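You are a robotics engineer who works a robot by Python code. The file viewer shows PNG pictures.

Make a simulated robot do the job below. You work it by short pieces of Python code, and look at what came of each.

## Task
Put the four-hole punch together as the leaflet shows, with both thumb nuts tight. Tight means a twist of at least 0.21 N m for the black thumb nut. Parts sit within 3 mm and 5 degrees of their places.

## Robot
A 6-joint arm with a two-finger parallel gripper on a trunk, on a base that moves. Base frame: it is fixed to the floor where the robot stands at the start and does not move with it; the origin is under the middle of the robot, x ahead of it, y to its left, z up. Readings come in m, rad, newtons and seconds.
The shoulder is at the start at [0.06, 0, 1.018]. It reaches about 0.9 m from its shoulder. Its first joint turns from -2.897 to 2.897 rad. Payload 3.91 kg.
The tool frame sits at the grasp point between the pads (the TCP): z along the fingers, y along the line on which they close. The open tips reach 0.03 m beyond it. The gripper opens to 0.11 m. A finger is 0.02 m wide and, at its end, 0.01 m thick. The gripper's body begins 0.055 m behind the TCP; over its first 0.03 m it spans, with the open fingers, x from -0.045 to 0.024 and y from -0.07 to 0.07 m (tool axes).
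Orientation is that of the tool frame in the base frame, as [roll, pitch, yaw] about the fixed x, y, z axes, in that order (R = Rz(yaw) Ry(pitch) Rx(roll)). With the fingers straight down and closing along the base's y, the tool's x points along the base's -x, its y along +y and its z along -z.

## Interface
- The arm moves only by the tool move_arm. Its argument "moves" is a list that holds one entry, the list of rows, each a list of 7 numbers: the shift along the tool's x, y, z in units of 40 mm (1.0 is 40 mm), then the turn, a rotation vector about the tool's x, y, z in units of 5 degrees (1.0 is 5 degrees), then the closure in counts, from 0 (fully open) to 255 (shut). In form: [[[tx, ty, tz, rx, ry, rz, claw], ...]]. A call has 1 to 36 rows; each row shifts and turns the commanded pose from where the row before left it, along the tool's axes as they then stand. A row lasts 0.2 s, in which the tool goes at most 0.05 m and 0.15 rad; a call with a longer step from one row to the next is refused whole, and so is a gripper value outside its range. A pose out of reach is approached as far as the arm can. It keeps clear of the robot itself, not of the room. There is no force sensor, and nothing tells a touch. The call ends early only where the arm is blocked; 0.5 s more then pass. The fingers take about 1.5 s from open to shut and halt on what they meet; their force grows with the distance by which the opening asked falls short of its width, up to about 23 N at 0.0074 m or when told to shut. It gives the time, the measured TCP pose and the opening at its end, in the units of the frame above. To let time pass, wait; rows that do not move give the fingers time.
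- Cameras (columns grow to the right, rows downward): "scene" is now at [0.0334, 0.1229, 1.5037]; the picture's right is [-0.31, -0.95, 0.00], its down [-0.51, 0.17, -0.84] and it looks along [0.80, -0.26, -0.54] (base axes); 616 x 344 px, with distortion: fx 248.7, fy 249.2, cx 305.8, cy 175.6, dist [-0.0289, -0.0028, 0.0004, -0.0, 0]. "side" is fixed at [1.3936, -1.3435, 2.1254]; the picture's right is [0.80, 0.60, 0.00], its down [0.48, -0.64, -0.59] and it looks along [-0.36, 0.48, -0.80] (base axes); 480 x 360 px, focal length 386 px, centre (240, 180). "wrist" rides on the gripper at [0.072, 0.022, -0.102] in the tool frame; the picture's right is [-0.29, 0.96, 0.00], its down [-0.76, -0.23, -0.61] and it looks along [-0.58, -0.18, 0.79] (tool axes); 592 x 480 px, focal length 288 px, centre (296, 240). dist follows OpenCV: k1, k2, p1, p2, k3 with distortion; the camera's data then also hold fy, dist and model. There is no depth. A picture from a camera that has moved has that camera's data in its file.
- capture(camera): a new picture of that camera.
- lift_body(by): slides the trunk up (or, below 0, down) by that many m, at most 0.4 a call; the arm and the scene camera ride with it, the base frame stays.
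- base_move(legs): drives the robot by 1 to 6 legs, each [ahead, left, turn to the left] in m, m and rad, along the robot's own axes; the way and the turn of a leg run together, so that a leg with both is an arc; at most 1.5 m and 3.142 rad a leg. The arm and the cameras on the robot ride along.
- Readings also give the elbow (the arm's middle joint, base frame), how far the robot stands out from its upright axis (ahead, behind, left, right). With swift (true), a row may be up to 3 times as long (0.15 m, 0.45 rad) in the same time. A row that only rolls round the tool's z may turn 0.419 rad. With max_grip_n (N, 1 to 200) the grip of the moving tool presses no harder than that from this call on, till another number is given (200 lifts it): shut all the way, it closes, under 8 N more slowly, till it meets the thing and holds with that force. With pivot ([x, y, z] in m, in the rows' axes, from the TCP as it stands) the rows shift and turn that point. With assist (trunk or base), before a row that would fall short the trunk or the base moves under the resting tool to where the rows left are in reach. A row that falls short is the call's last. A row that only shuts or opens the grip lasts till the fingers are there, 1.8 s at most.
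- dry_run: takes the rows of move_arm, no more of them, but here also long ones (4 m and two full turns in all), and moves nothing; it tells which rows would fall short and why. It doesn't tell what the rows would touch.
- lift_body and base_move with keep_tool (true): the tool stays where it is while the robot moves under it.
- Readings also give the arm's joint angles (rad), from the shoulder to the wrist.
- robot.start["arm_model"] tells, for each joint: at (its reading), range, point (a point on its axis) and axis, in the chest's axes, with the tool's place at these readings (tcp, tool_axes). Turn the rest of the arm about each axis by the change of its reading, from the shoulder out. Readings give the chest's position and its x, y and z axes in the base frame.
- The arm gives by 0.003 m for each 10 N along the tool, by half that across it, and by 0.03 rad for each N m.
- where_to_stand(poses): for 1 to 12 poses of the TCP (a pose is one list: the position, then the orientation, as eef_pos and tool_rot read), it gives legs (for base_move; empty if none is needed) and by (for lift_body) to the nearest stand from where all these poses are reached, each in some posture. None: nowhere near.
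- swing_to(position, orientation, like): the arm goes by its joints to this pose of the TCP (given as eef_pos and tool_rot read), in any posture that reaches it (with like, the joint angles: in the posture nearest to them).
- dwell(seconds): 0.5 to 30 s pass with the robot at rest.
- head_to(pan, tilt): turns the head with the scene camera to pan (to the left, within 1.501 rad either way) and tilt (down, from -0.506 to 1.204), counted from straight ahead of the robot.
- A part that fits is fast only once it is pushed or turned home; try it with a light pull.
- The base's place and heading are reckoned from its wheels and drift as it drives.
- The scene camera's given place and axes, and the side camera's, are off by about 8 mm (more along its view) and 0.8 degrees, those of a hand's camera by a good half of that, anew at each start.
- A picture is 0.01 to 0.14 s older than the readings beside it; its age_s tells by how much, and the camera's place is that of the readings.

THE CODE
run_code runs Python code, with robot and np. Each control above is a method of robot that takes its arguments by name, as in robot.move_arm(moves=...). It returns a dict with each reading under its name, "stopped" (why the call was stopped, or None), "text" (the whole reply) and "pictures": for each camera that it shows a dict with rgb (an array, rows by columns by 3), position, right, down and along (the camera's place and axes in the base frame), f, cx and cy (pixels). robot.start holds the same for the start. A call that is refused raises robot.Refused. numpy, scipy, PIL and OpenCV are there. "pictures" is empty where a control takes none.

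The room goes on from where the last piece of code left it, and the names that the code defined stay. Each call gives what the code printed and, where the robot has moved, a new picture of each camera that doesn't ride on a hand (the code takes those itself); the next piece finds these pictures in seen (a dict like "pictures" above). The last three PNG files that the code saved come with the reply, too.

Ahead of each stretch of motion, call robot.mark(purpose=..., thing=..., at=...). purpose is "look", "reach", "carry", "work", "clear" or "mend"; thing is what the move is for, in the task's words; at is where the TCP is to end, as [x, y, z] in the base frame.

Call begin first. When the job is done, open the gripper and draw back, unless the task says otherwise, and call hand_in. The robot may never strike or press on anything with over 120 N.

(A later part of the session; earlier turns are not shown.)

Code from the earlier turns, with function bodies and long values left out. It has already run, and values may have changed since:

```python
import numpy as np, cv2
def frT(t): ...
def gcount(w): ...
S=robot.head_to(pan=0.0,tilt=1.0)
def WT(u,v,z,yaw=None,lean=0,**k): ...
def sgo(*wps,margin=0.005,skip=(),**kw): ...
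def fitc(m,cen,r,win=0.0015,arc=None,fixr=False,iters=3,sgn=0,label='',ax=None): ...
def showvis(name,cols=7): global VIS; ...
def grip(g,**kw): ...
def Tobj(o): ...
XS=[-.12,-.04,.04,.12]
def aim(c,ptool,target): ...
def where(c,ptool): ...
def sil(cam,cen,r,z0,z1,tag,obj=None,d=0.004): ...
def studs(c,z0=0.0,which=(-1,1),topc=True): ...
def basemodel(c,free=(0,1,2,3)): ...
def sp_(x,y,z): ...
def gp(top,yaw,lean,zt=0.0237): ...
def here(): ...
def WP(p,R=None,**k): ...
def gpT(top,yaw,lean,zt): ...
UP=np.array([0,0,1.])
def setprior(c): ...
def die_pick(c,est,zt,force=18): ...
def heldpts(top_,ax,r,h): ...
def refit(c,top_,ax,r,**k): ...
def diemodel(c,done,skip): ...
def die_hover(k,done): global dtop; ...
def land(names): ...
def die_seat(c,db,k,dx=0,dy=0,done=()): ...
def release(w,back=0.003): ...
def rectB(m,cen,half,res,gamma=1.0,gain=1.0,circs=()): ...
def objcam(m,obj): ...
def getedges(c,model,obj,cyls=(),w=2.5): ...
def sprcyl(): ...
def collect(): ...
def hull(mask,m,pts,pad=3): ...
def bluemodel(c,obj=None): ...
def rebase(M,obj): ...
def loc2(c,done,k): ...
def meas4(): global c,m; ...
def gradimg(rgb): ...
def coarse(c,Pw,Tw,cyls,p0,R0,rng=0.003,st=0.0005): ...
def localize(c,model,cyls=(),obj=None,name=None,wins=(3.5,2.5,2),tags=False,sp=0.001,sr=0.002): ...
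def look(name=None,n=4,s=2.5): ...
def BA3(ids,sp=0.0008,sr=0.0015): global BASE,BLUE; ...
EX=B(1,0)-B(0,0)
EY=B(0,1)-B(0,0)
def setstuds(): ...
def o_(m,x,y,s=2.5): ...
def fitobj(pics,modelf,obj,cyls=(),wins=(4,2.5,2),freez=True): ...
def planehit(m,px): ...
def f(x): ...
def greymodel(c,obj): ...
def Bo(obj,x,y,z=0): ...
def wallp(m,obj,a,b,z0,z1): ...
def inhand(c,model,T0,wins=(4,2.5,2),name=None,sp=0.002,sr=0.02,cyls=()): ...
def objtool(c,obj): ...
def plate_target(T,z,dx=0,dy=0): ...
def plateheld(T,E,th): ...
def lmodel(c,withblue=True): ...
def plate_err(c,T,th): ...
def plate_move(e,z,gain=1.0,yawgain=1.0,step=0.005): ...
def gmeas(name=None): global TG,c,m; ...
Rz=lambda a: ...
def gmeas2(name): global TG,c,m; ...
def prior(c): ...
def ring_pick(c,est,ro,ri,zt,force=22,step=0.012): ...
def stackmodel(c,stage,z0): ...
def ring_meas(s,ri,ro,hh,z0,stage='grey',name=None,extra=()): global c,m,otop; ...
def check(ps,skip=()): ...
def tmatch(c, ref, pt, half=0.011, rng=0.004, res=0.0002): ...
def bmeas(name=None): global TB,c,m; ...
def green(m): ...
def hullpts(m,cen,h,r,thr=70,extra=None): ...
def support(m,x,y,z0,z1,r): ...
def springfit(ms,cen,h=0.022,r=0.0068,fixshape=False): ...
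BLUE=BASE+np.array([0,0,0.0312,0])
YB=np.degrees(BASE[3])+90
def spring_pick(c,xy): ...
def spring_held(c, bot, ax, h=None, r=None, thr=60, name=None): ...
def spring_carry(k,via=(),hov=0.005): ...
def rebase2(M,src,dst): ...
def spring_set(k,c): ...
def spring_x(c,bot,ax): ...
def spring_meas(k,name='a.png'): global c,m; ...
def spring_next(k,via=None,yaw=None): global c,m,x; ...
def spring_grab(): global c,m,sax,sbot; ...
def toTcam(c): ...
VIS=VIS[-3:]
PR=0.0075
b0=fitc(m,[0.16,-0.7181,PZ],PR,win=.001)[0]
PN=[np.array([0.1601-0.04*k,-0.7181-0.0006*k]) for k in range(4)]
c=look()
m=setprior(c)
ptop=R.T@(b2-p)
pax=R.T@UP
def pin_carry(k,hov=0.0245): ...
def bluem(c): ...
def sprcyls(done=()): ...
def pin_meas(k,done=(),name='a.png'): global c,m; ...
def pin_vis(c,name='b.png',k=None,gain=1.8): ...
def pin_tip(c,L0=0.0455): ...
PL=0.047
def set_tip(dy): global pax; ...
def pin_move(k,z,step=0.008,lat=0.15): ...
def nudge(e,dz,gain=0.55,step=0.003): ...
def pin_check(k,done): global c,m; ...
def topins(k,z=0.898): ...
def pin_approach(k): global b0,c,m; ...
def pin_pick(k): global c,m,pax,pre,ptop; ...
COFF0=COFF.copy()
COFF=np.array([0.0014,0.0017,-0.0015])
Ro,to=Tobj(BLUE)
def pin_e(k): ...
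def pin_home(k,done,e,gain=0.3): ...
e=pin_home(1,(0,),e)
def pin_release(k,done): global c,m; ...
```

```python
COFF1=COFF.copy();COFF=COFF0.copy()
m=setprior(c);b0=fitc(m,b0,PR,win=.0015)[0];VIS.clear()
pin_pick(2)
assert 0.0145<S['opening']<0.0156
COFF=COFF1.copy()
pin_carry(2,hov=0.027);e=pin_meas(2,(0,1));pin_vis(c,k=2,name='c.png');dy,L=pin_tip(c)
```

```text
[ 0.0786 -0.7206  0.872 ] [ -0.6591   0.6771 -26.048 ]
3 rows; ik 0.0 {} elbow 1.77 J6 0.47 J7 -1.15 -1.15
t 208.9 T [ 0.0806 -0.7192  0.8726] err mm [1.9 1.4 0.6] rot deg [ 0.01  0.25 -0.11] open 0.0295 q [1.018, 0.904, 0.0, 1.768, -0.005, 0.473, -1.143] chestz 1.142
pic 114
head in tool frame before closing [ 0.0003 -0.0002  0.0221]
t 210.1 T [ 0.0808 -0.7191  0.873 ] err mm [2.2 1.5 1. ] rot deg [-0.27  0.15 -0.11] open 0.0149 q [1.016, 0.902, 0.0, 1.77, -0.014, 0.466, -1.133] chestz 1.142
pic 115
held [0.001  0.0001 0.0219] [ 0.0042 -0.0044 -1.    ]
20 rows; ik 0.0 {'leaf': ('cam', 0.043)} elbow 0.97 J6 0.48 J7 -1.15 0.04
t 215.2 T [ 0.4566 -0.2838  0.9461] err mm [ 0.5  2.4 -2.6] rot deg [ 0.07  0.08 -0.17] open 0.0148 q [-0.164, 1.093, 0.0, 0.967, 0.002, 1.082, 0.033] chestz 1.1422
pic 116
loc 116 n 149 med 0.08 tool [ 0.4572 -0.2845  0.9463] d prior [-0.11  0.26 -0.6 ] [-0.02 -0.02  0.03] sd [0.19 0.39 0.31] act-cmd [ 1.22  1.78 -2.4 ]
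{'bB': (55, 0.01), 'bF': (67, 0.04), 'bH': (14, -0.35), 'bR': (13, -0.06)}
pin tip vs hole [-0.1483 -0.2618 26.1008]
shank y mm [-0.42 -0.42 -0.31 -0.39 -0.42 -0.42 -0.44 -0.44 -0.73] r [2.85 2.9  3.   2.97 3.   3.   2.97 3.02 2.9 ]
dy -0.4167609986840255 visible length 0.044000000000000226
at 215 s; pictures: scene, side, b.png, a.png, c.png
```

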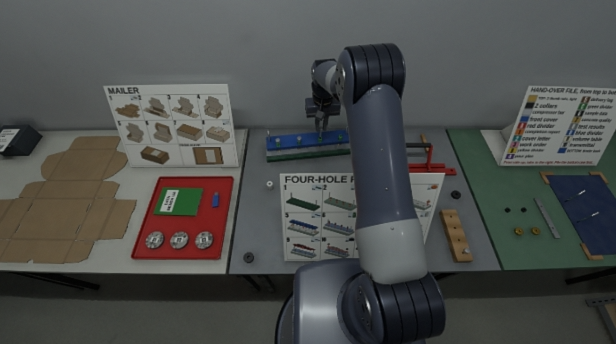

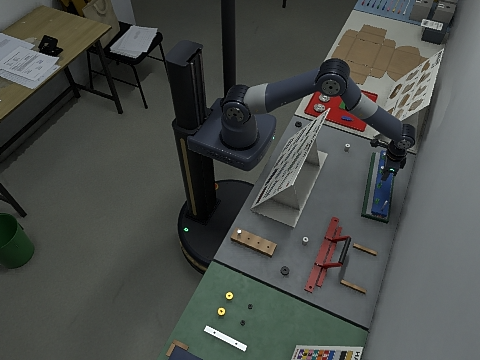

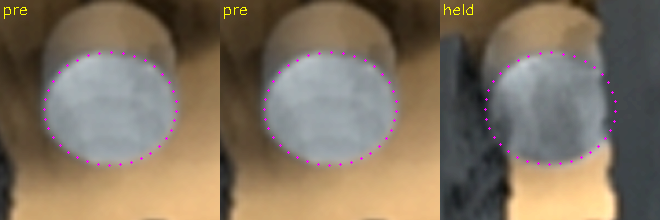

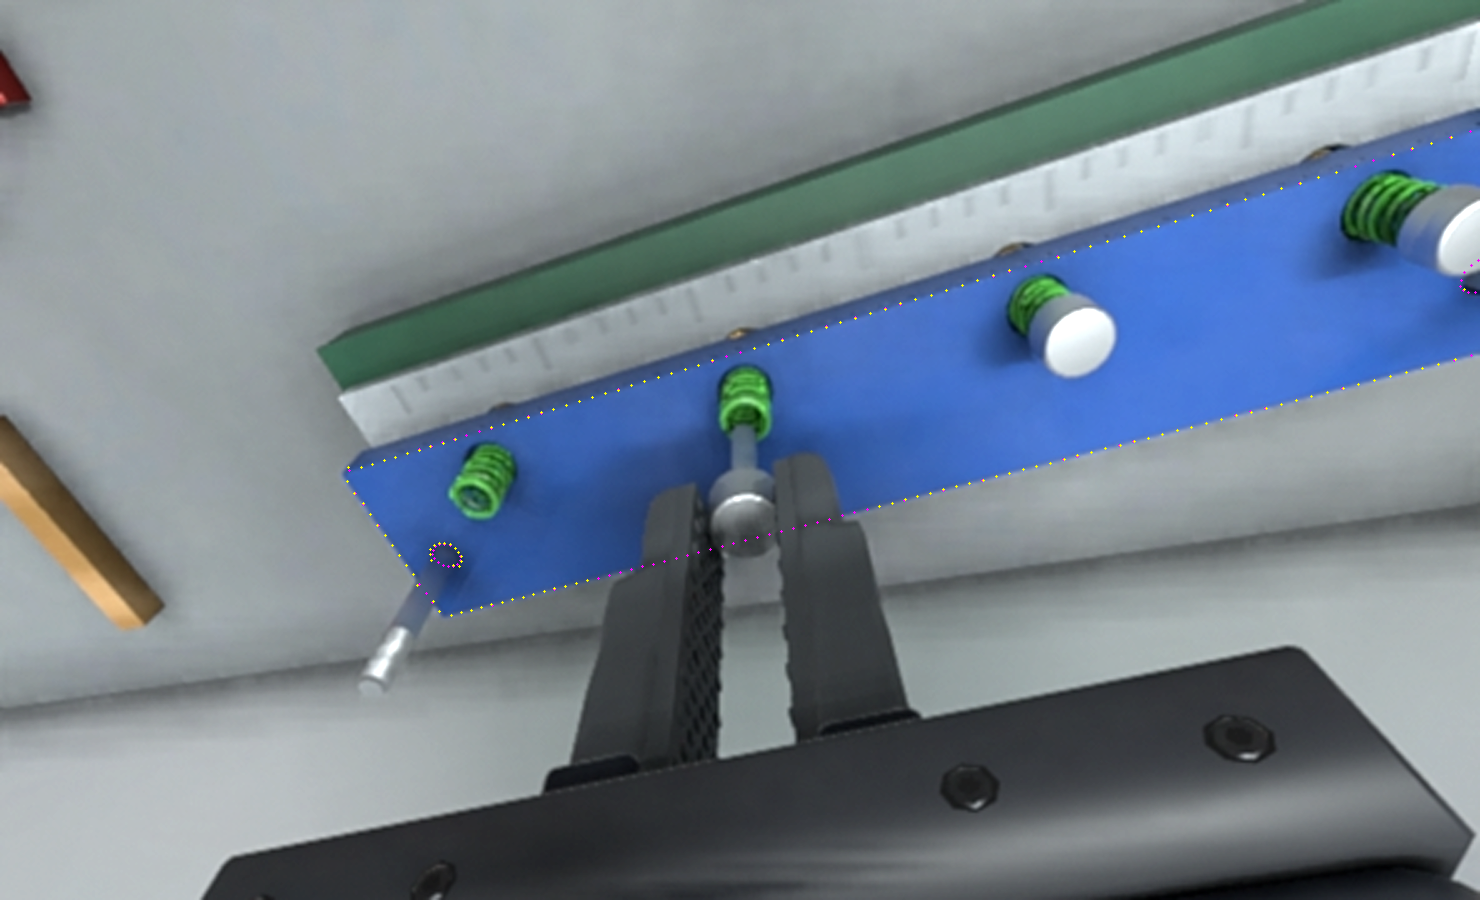

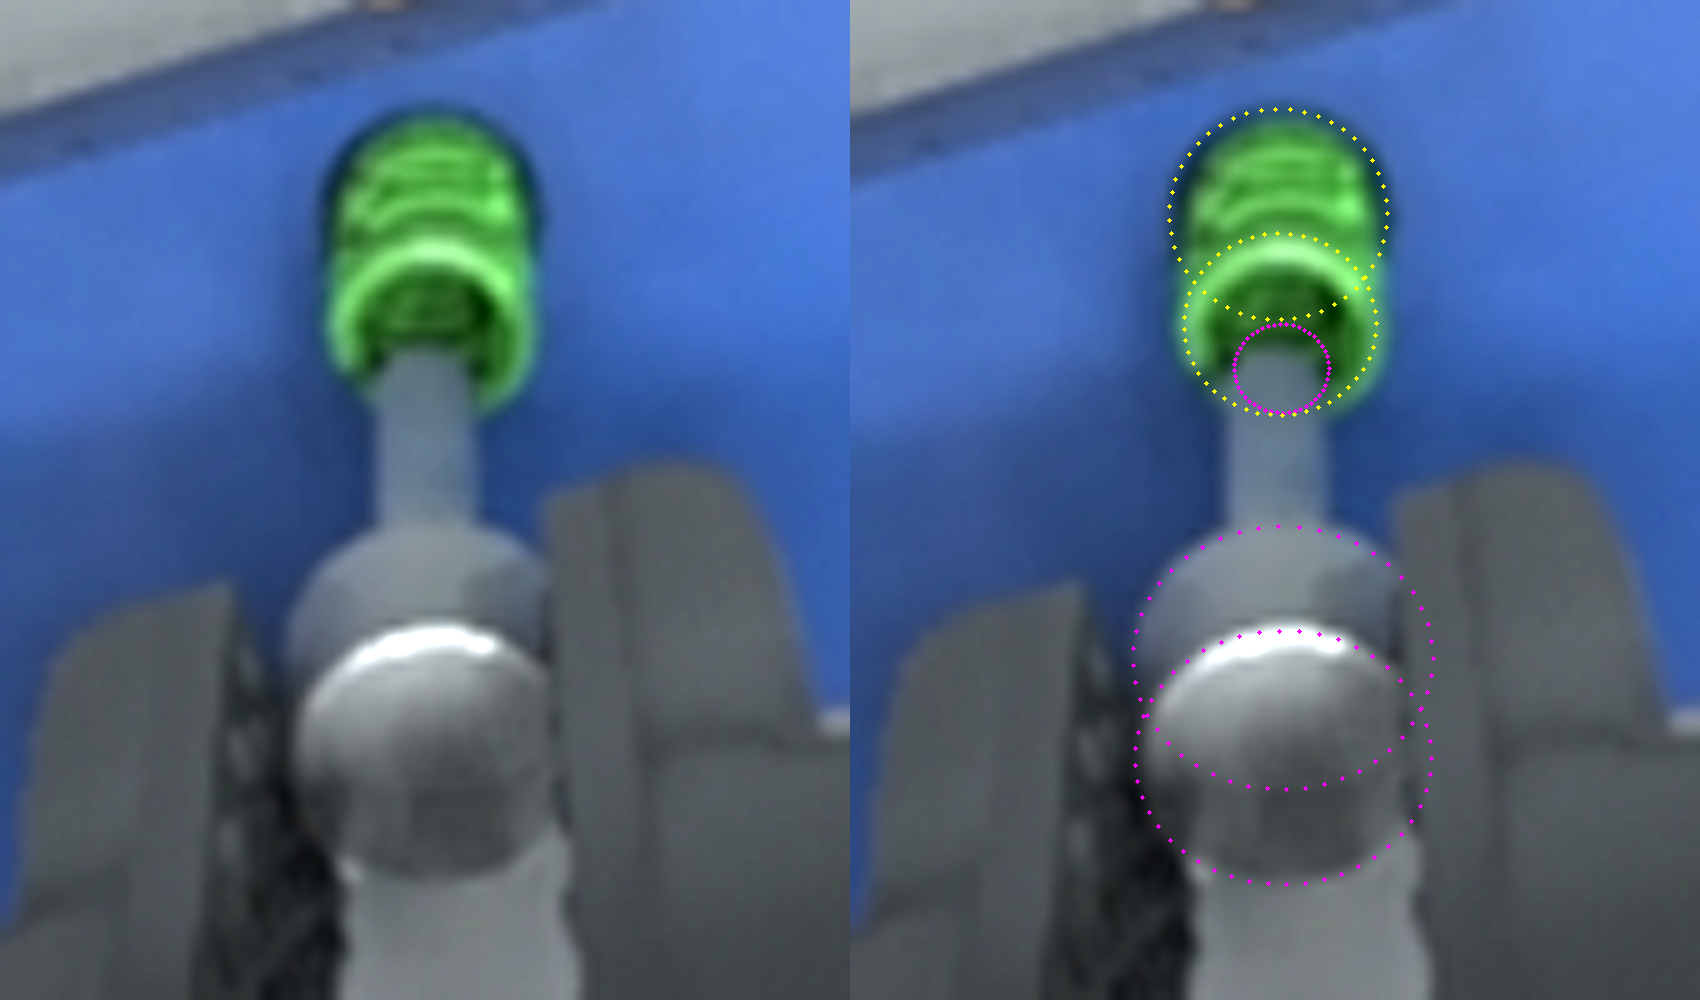

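```python
def set_tip2(dx,dy):
    global pax
    t=ptop-pax*PL+[dx,dy,0];pax=(ptop-t)/np.linalg.norm(ptop-t);print('tip',t)
set_tip2(-0.0005,-0.00055);e=pin_e(2);print(e*1e3)
sgo(WP(here()-0.0003*EX-(e[2]+0.0005)*UP,step=0.009));e=pin_meas(2,(0,1))
if np.hypot(e[0],e[1])<0.0008:e=pin_home(2,(0,1),e)
```

```text
tip [ 0.0003 -0.0003  0.0689]
[ 0.4021  0.2376 26.1054]
4 rows; ik 0.0 {} elbow 0.97 J6 1.04 J7 0.03 0.03
t 216.3 T [ 0.4574 -0.284   0.9215] err mm [ 1.5  2.  -0.6] rot deg [ 0.07  0.08 -0.17] open 0.0148 q [-0.164, 1.138, 0.0, 0.963, 0.002, 1.042, 0.033] chestz 1.1422
pic 117
loc 117 n 144 med 0.06 tool [ 0.4578 -0.2841  0.9212] d prior [0.26 0.4  0.2 ] [-0.02 -0.02  0.06] sd [0.16 0.38 0.31] act-cmd [ 1.8   1.9  -0.87]
{'bB': (53, 0.0), 'bF': (64, 0.01), 'bH': (13, -0.36), 'bR': (14, -0.06)}
pin tip vs hole [0.1202 0.8769 1.0339]
at 216 s; pictures: scene, side, a.png
```

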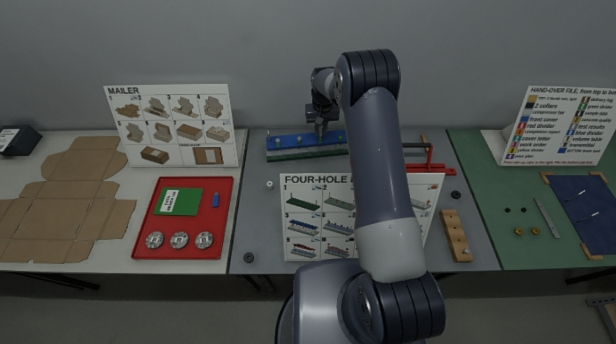

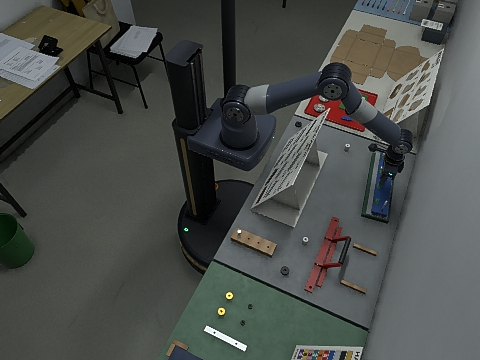

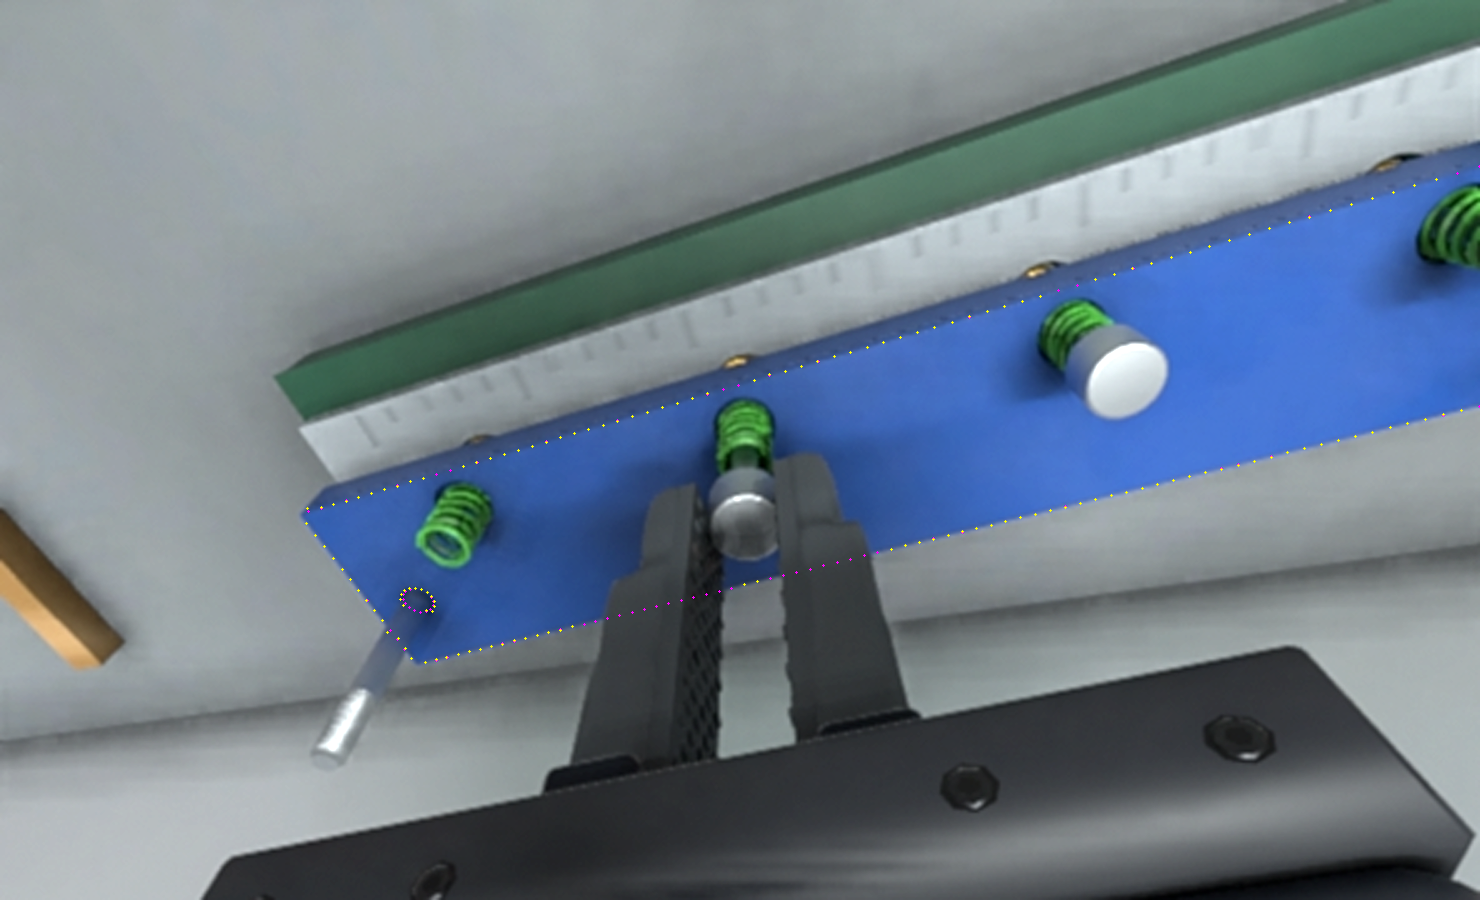

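```python
e=pin_home(2,(0,1),e,gain=0.55)
```

```text
7 rows; ik 0.0 {} elbow 0.97 J6 1.01 J7 0.03 0.03
t 217.8 T [ 0.4567 -0.2854  0.9055] err mm [1.2 0.6 0.3] rot deg [ 0.03  0.19 -0.17] open 0.0148 q [-0.164, 1.162, 0.0, 0.967, 0.003, 1.012, 0.031] chestz 1.1422
pic 118
loc 118 n 139 med 0.05 tool [ 0.4565 -0.2847  0.905 ] d prior [-0.35  0.31  0.31] [-0.   -0.01  0.04] sd [0.16 0.37 0.29] act-cmd [ 0.99  1.32 -0.19]
{'bB': (50, 0.01), 'bF': (63, 0.02), 'bH': (13, -0.22), 'bR': (13, -0.02)}
pin tip vs hole [  0.4273  -0.5358 -15.1201]
at 218 s; pictures: scene, side, a.png, b.png
```

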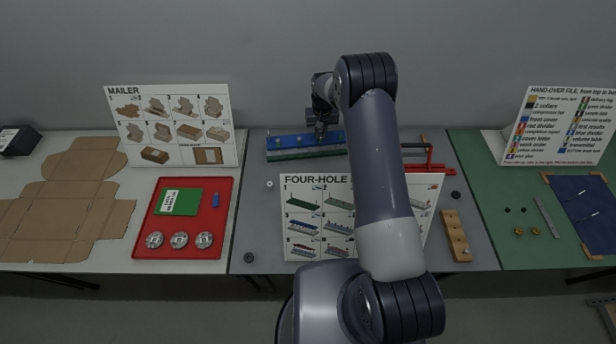

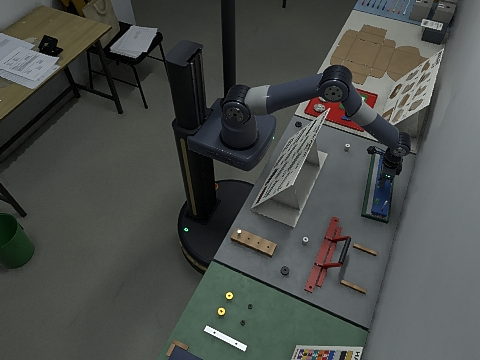

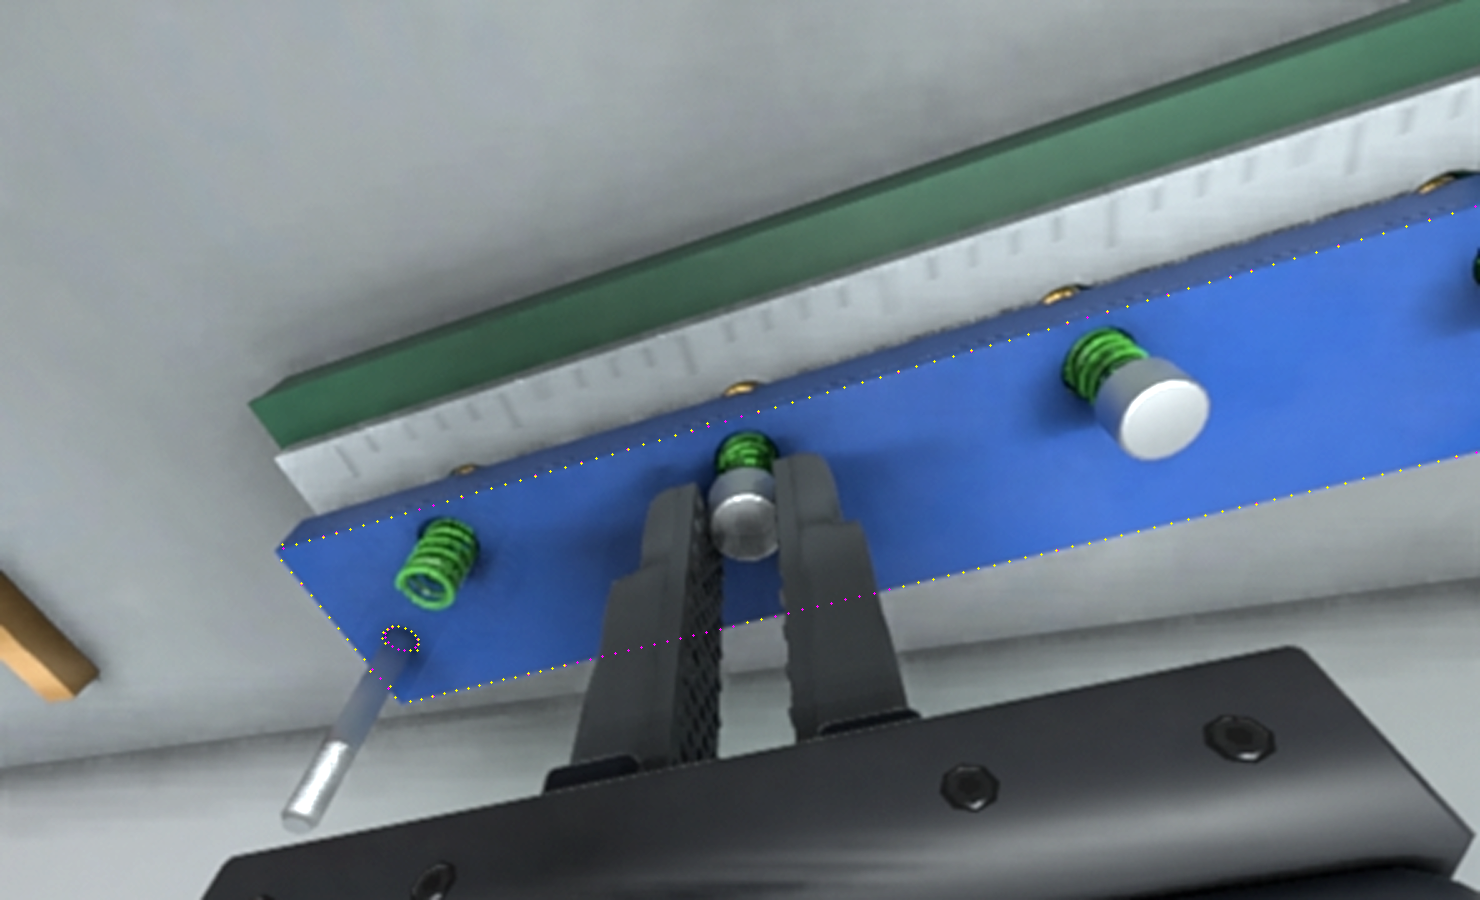

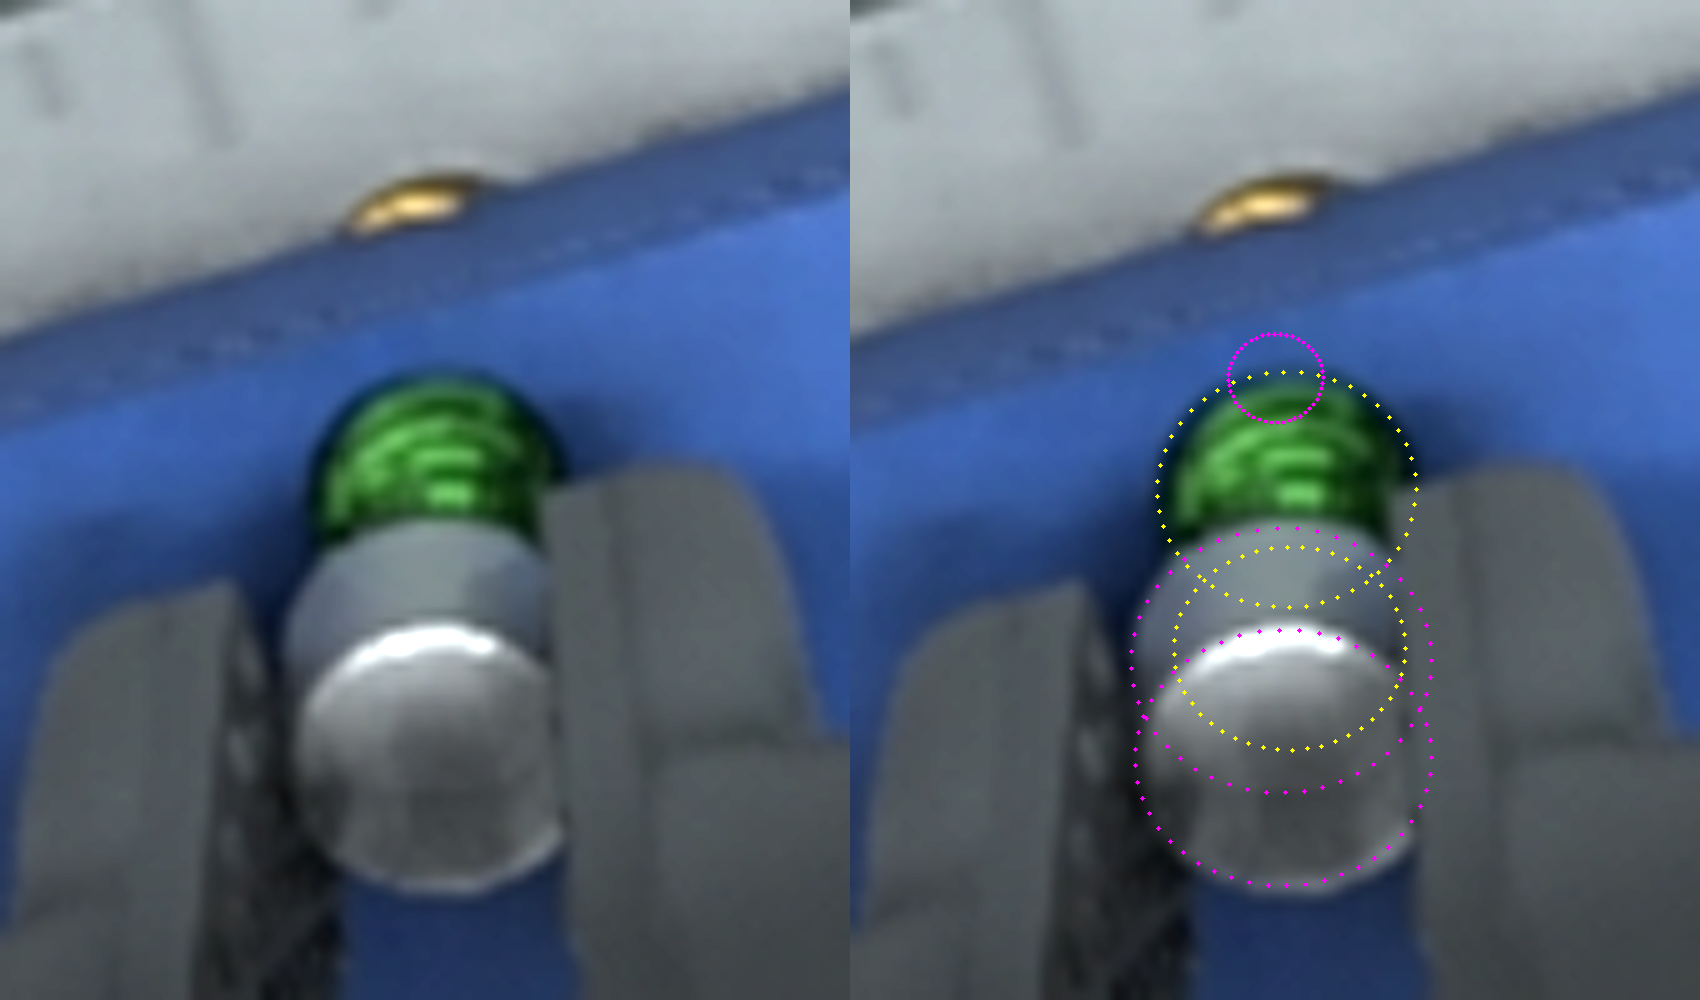

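```python
pin_release(2,(1,2))
COFF=COFF0.copy();PN[3]=np.array([0.0385,-0.7198])
h=here()
def topins(k,z=0.898):
    h=here()
    return [WT(h[0],h[1],h[2]+0.028,r=0.012,step=0.025),WT(0.385,-0.42,0.935,YB,r=0.08),WT(0.30,-0.66,0.93,YB,r=0.07),WT(PN[k][0]+0.025,PN[k][1],0.915,YB,r=0.02),WT(PN[k][0],PN[k][1]-0.0017,z,YB)]
pin_approach(3)
```

```text
pic 119
loc 119 n 140 med 0.07 tool [ 0.4572 -0.284   0.9031] d prior [-0.34  0.84 -0.6 ] [-0.    0.    0.04] sd [0.16 0.37 0.29] act-cmd [ 1.67  2.   -2.08]
1 [-0.1724 -0.5895 31.5   ] 0.0076447599794176625
2 [-0.0416 -0.504  31.5   ] 0.007814938953355579
17 rows; ik 0.0 {'leaf': ('cam', 0.034)} elbow 0.98 J6 0.49 J7 -1.25 0.03
t 222.8 T [ 0.0378 -0.7185  0.898 ] err mm [-0.7  3.   0. ] rot deg [ 0.03  0.19 -0.17] open 0.0297 q [1.114, 0.813, 0.0, 1.845, 0.0, 0.487, -1.243] chestz 1.1418
pic 120
[ 0.0391 -0.7194  0.8503] [ 0.0385 -0.7198]
at 223 s; pictures: scene, side, c.png, a.png, b.png
```

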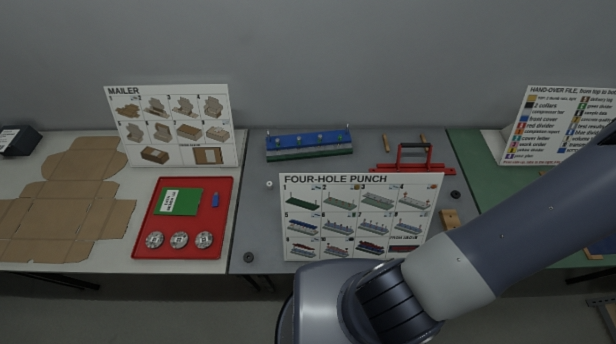

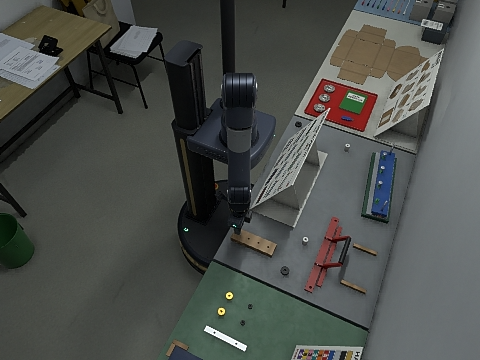

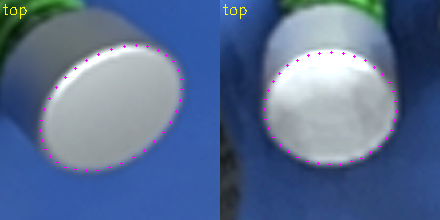

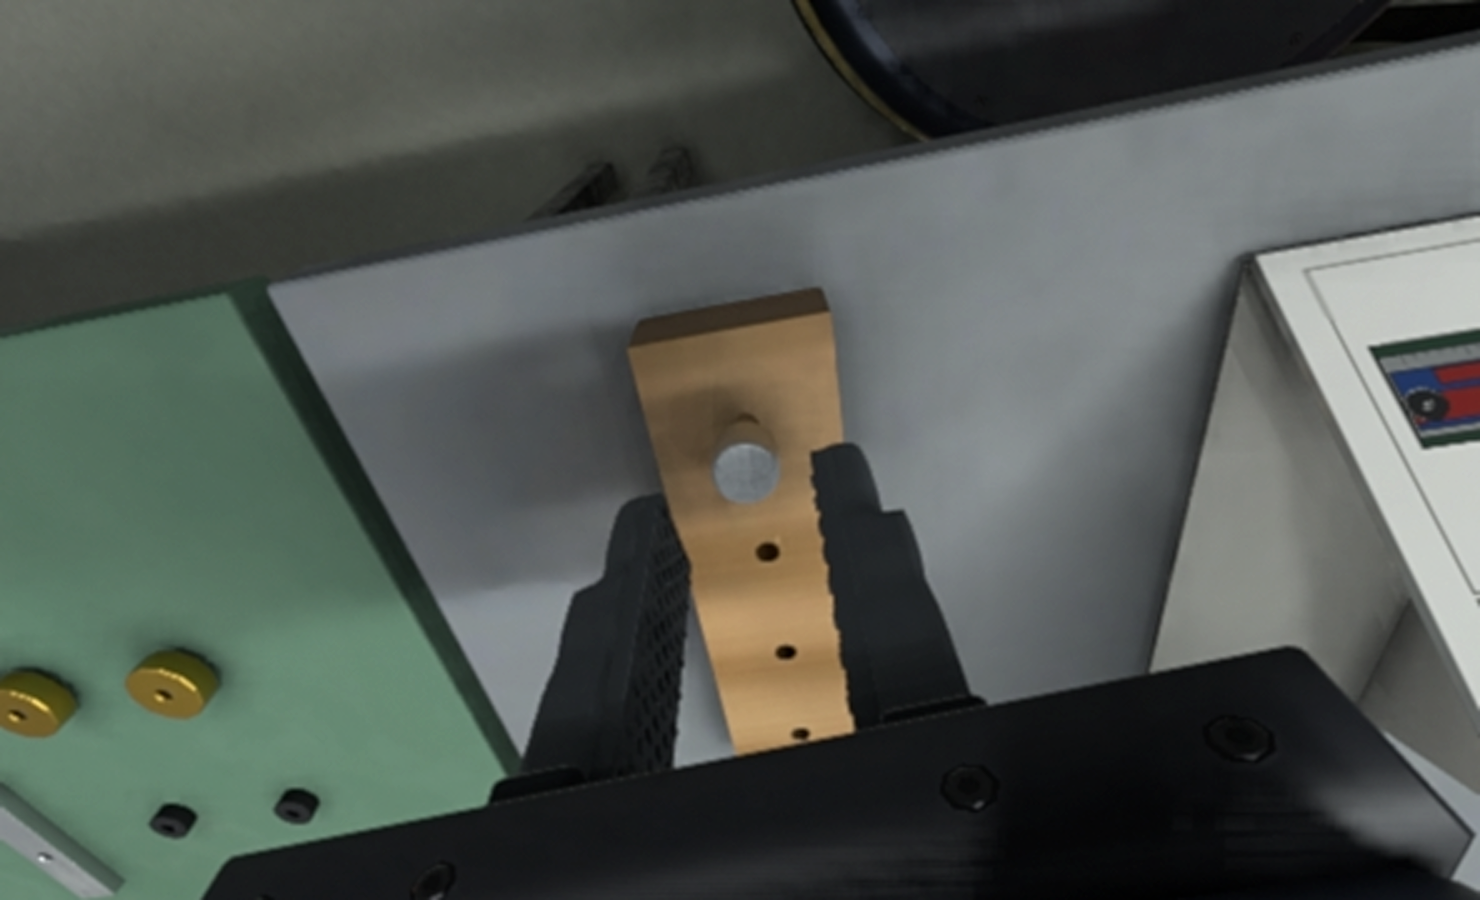

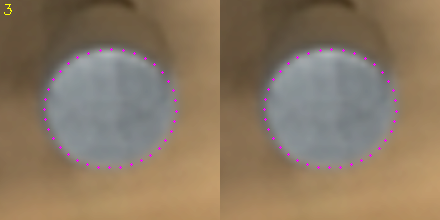

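```python
pin_pick(3)
assert 0.0145<S['opening']<0.0156
COFF=np.array([0.0011,0.0017,-0.001])
pin_carry(3,hov=0.027);e=pin_meas(3,(0,1,2));pin_vis(c,k=3,name='c.png');dy,L=pin_tip(c)
```

```text
[ 0.039  -0.7214  0.8718] [  0.4801   0.1022 -26.2224]
3 rows; ik 0.0 {} elbow 1.83 J6 0.43 J7 -1.24 -1.24
t 223.8 T [ 0.0405 -0.719   0.8714] err mm [ 1.5  2.4 -0.4] rot deg [ 0.03  0.19 -0.17] open 0.0297 q [1.11, 0.888, 0.0, 1.829, 0.0, 0.426, -1.239] chestz 1.1418
pic 121
head in tool frame before closing [0.001  0.0001 0.0209]
t 225.1 T [ 0.0405 -0.7188  0.8717] err mm [ 1.5  2.6 -0.1] rot deg [ 0.09  0.21 -0.17] open 0.0146 q [1.108, 0.888, 0.0, 1.829, 0.0, 0.429, -1.239] chestz 1.1418
pic 122
held [0.0017 0.0002 0.0211] [ 0.0026  0.0032 -1.    ]
19 rows; ik 0.0 {'leaf': ('body2', 0.041), 'stud': ('f', 0.014), 'handle': ('f', 0.045)} elbow 0.94 J6 0.44 J7 -1.24 -0.1
t 230.1 T [ 0.469  -0.3639  0.9474] err mm [1.3 1.2 0. ] rot deg [ 0.09  0.21 -0.17] open 0.0146 q [-0.028, 1.105, 0.0, 0.939, 0.003, 1.1, -0.103] chestz 1.1419
pic 123
loc 123 n 105 med 0.05 tool [ 0.4701 -0.364   0.9475] d prior [0.76 0.12 0.51] [-0.01 -0.02  0.02] sd [0.21 0.29 0.4 ] act-cmd [2.44 1.12 0.17]
{'bB': (41, 0.0), 'bF': (49, 0.01), 'bH': (5, -0.18), 'bR': (10, -0.0)}
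pin tip vs hole [ 0.5873  1.094  28.1701]
shank y mm [-0.03  0.03  0.08  0.13  0.1   0.13 -0.16  0.23  0.18] r [2.82 2.87 2.92 2.87 2.9  2.92 2.55 2.97 3.02]
dy 0.10388984711630046 visible length 0.04420000000000023
at 230 s; pictures: scene, side, b.png, a.png, c.png
```

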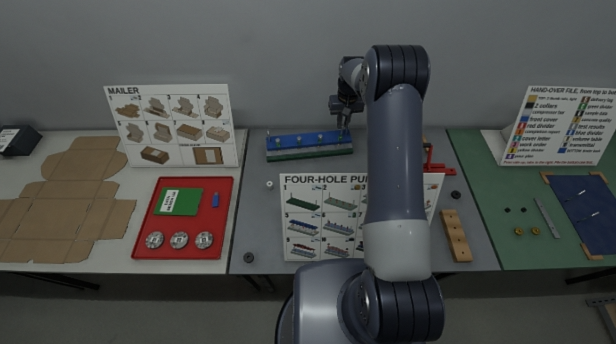

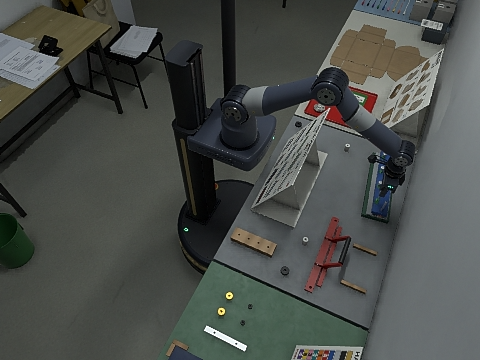

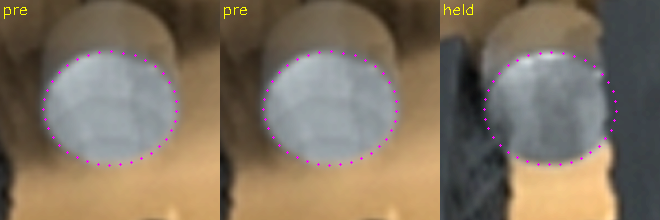

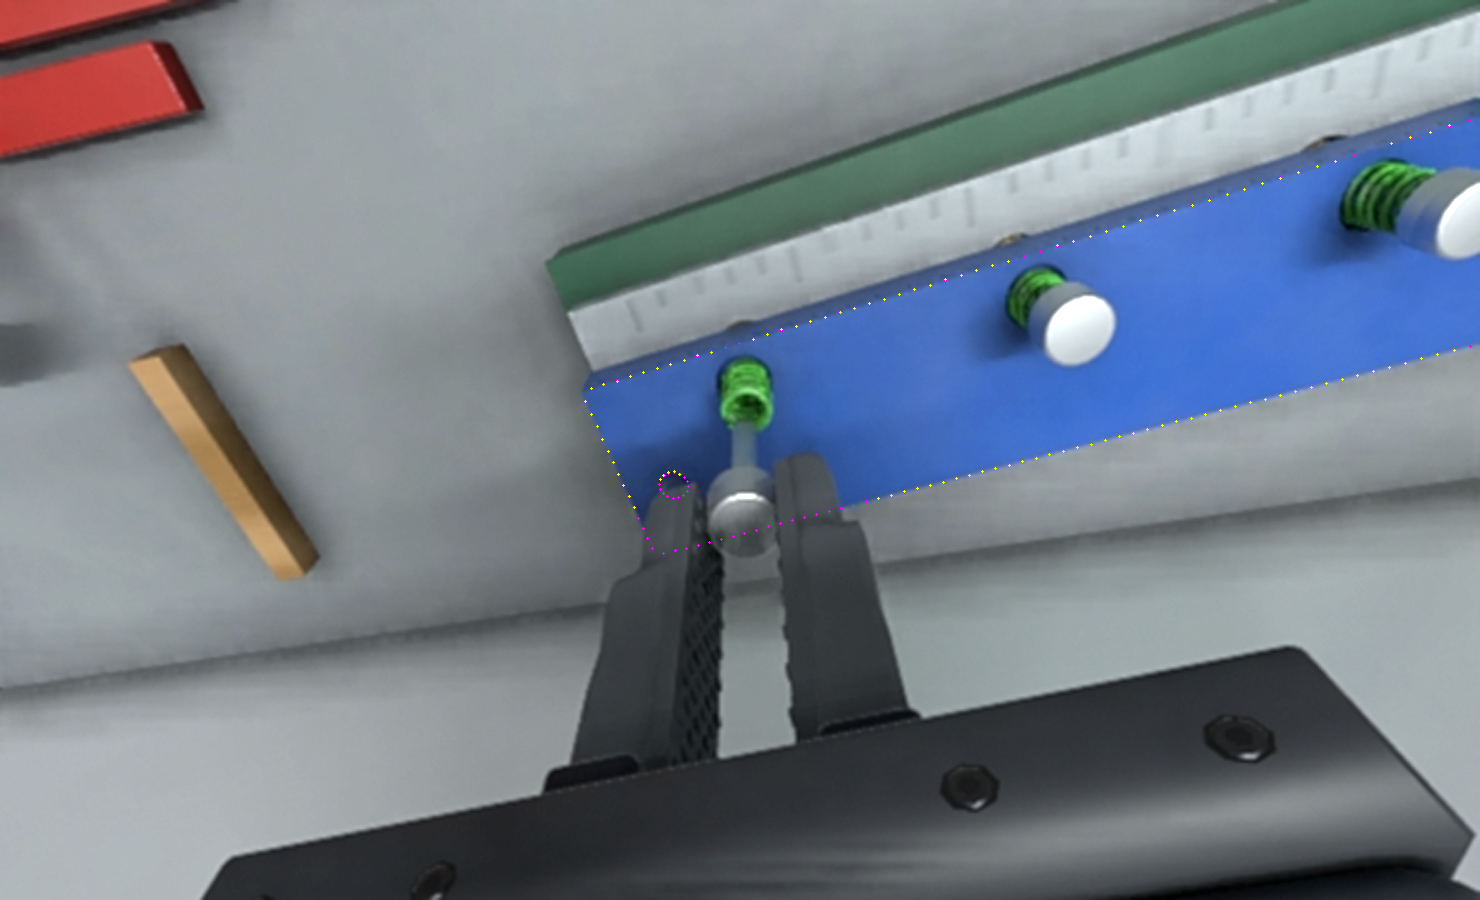

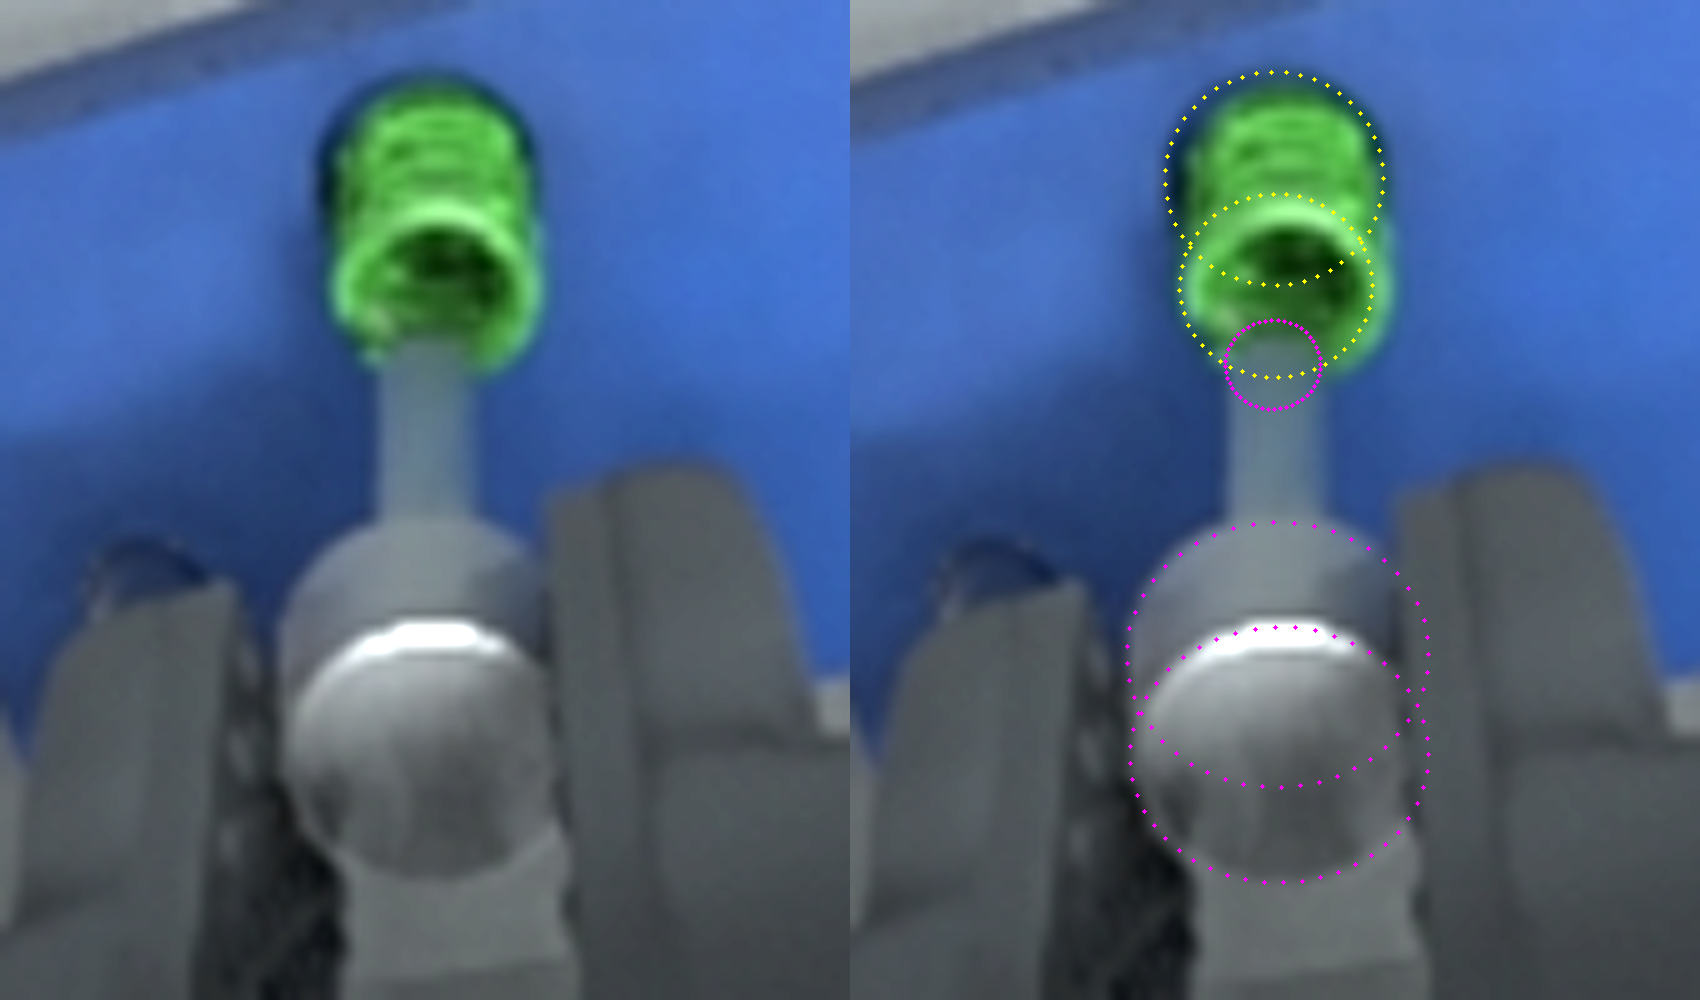

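```python
set_tip2(-0.0005,0.00005);e=pin_e(3);print(e*1e3)
h=here();d=-0.0004*EX-0.001*EY
sgo(WP(h+d-0.004*UP,step=0.004,r=0.001),WP(h+d-(e[2]-0.0005)*UP,step=0.009));e=pin_meas(3,(0,1,2))
if np.hypot(e[0],e[1])<0.0008:e=pin_home(3,(0,1,2),e)
```

```text
tip [ 0.0011 -0.0001  0.0681]
[ 0.5378  1.594  28.1729]
5 rows; ik 0.0 {'stud': ('f', 0.014)} elbow 0.96 J6 1.04 J7 -0.1 -0.1
t 231.6 T [ 0.4681 -0.3628  0.918 ] err mm [ 1.4  2.1 -1.7] rot deg [ 0.03  0.19 -0.17] open 0.0146 q [-0.03, 1.148, 0.0, 0.948, 0.003, 1.045, -0.101] chestz 1.1419
pic 124
loc 124 n 94 med 0.05 tool [ 0.4681 -0.3629  0.9183] d prior [-0.24  0.47 -0.41] [-0.02  0.    0.05] sd [0.17 0.27 0.36] act-cmd [ 1.48  1.97 -1.37]
{'bB': (39, -0.01), 'bF': (47, 0.0), 'bR': (8, -0.02)}
pin tip vs hole [-0.7775 -0.25   -1.0352]
at 232 s; pictures: scene, side, a.png
```

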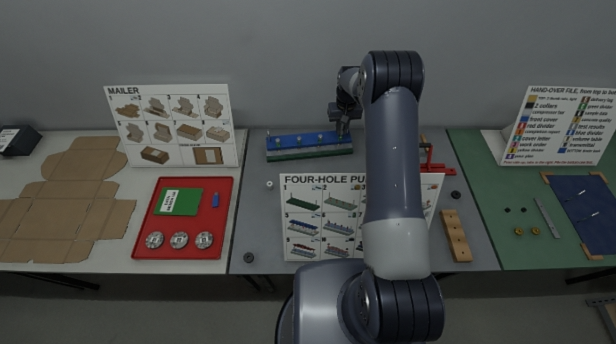

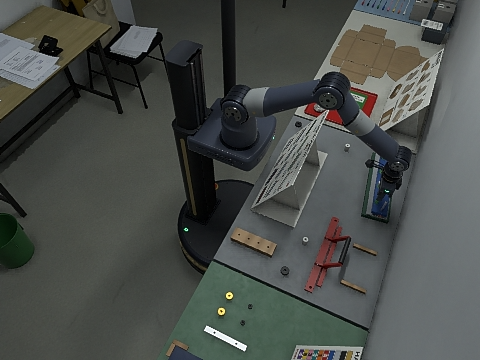

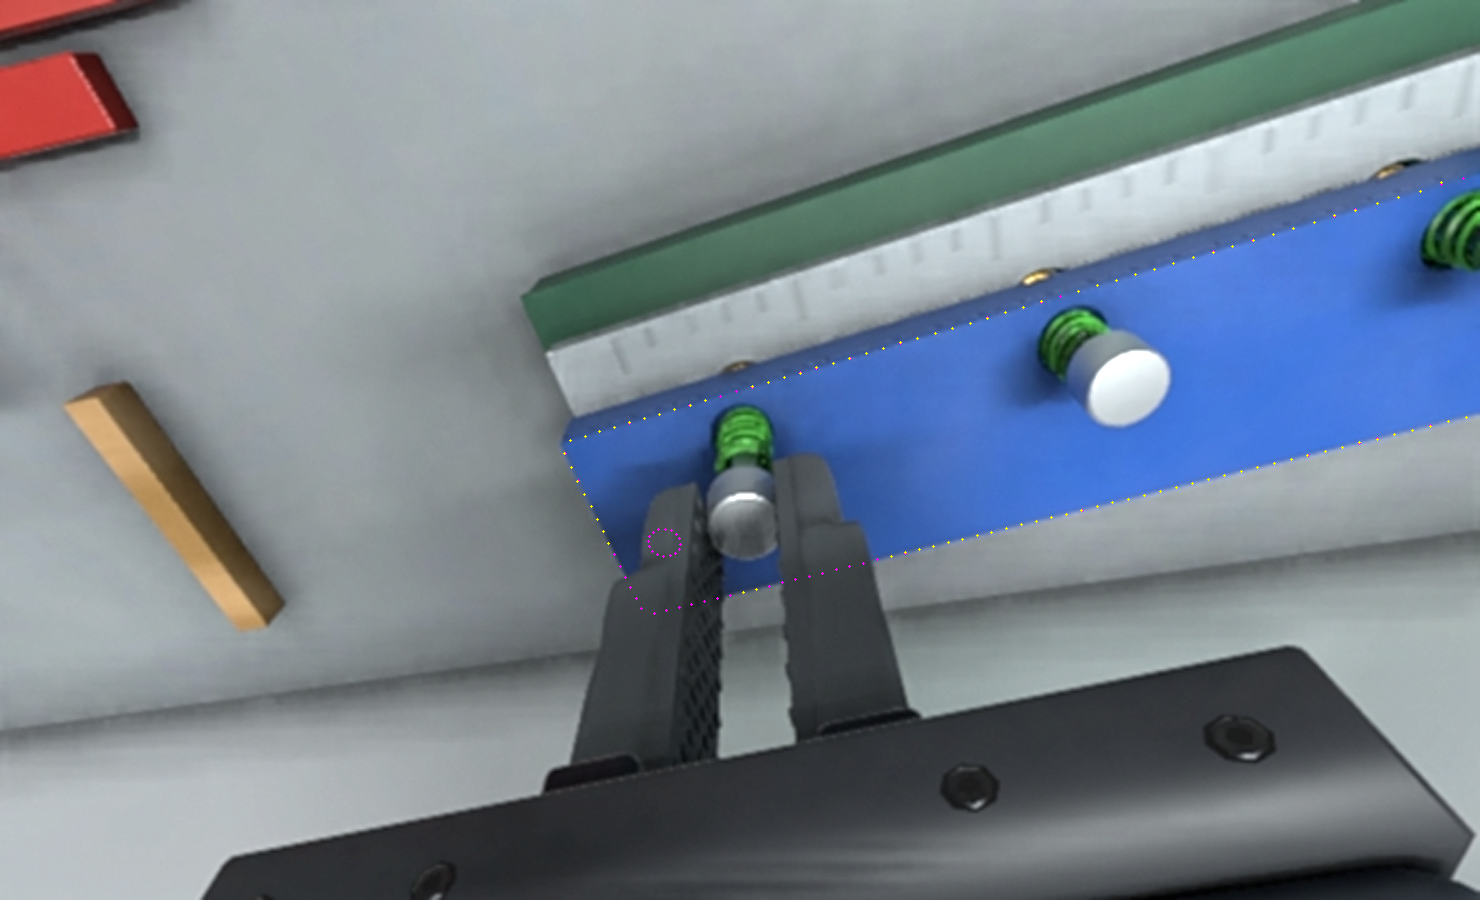

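```python
e=pin_home(3,(0,1,2),e,gain=0.3)
```

```text
7 rows; ik 0.0 {'stud': ('f', 0.014)} elbow 0.95 J6 1.02 J7 -0.1 -0.1
t 233.4 T [ 0.4697 -0.3638  0.904 ] err mm [ 3.   1.3 -0.9] rot deg [ 0.03  0.19 -0.17] open 0.0146 q [-0.03, 1.175, 0.0, 0.942, 0.003, 1.025, -0.101] chestz 1.1419
pic 125
loc 125 n 87 med 0.05 tool [ 0.4688 -0.3637  0.9044] d prior [0.16 0.43 0.18] [-0.02 -0.01  0.07] sd [0.17 0.25 0.35] act-cmd [ 2.11  1.4  -0.55]
{'bB': (36, 0.01), 'bF': (44, 0.01), 'bR': (7, -0.02)}
pin tip vs hole [  0.0698   0.3481 -14.9841]
at 233 s; pictures: scene, side, a.png, b.png
```

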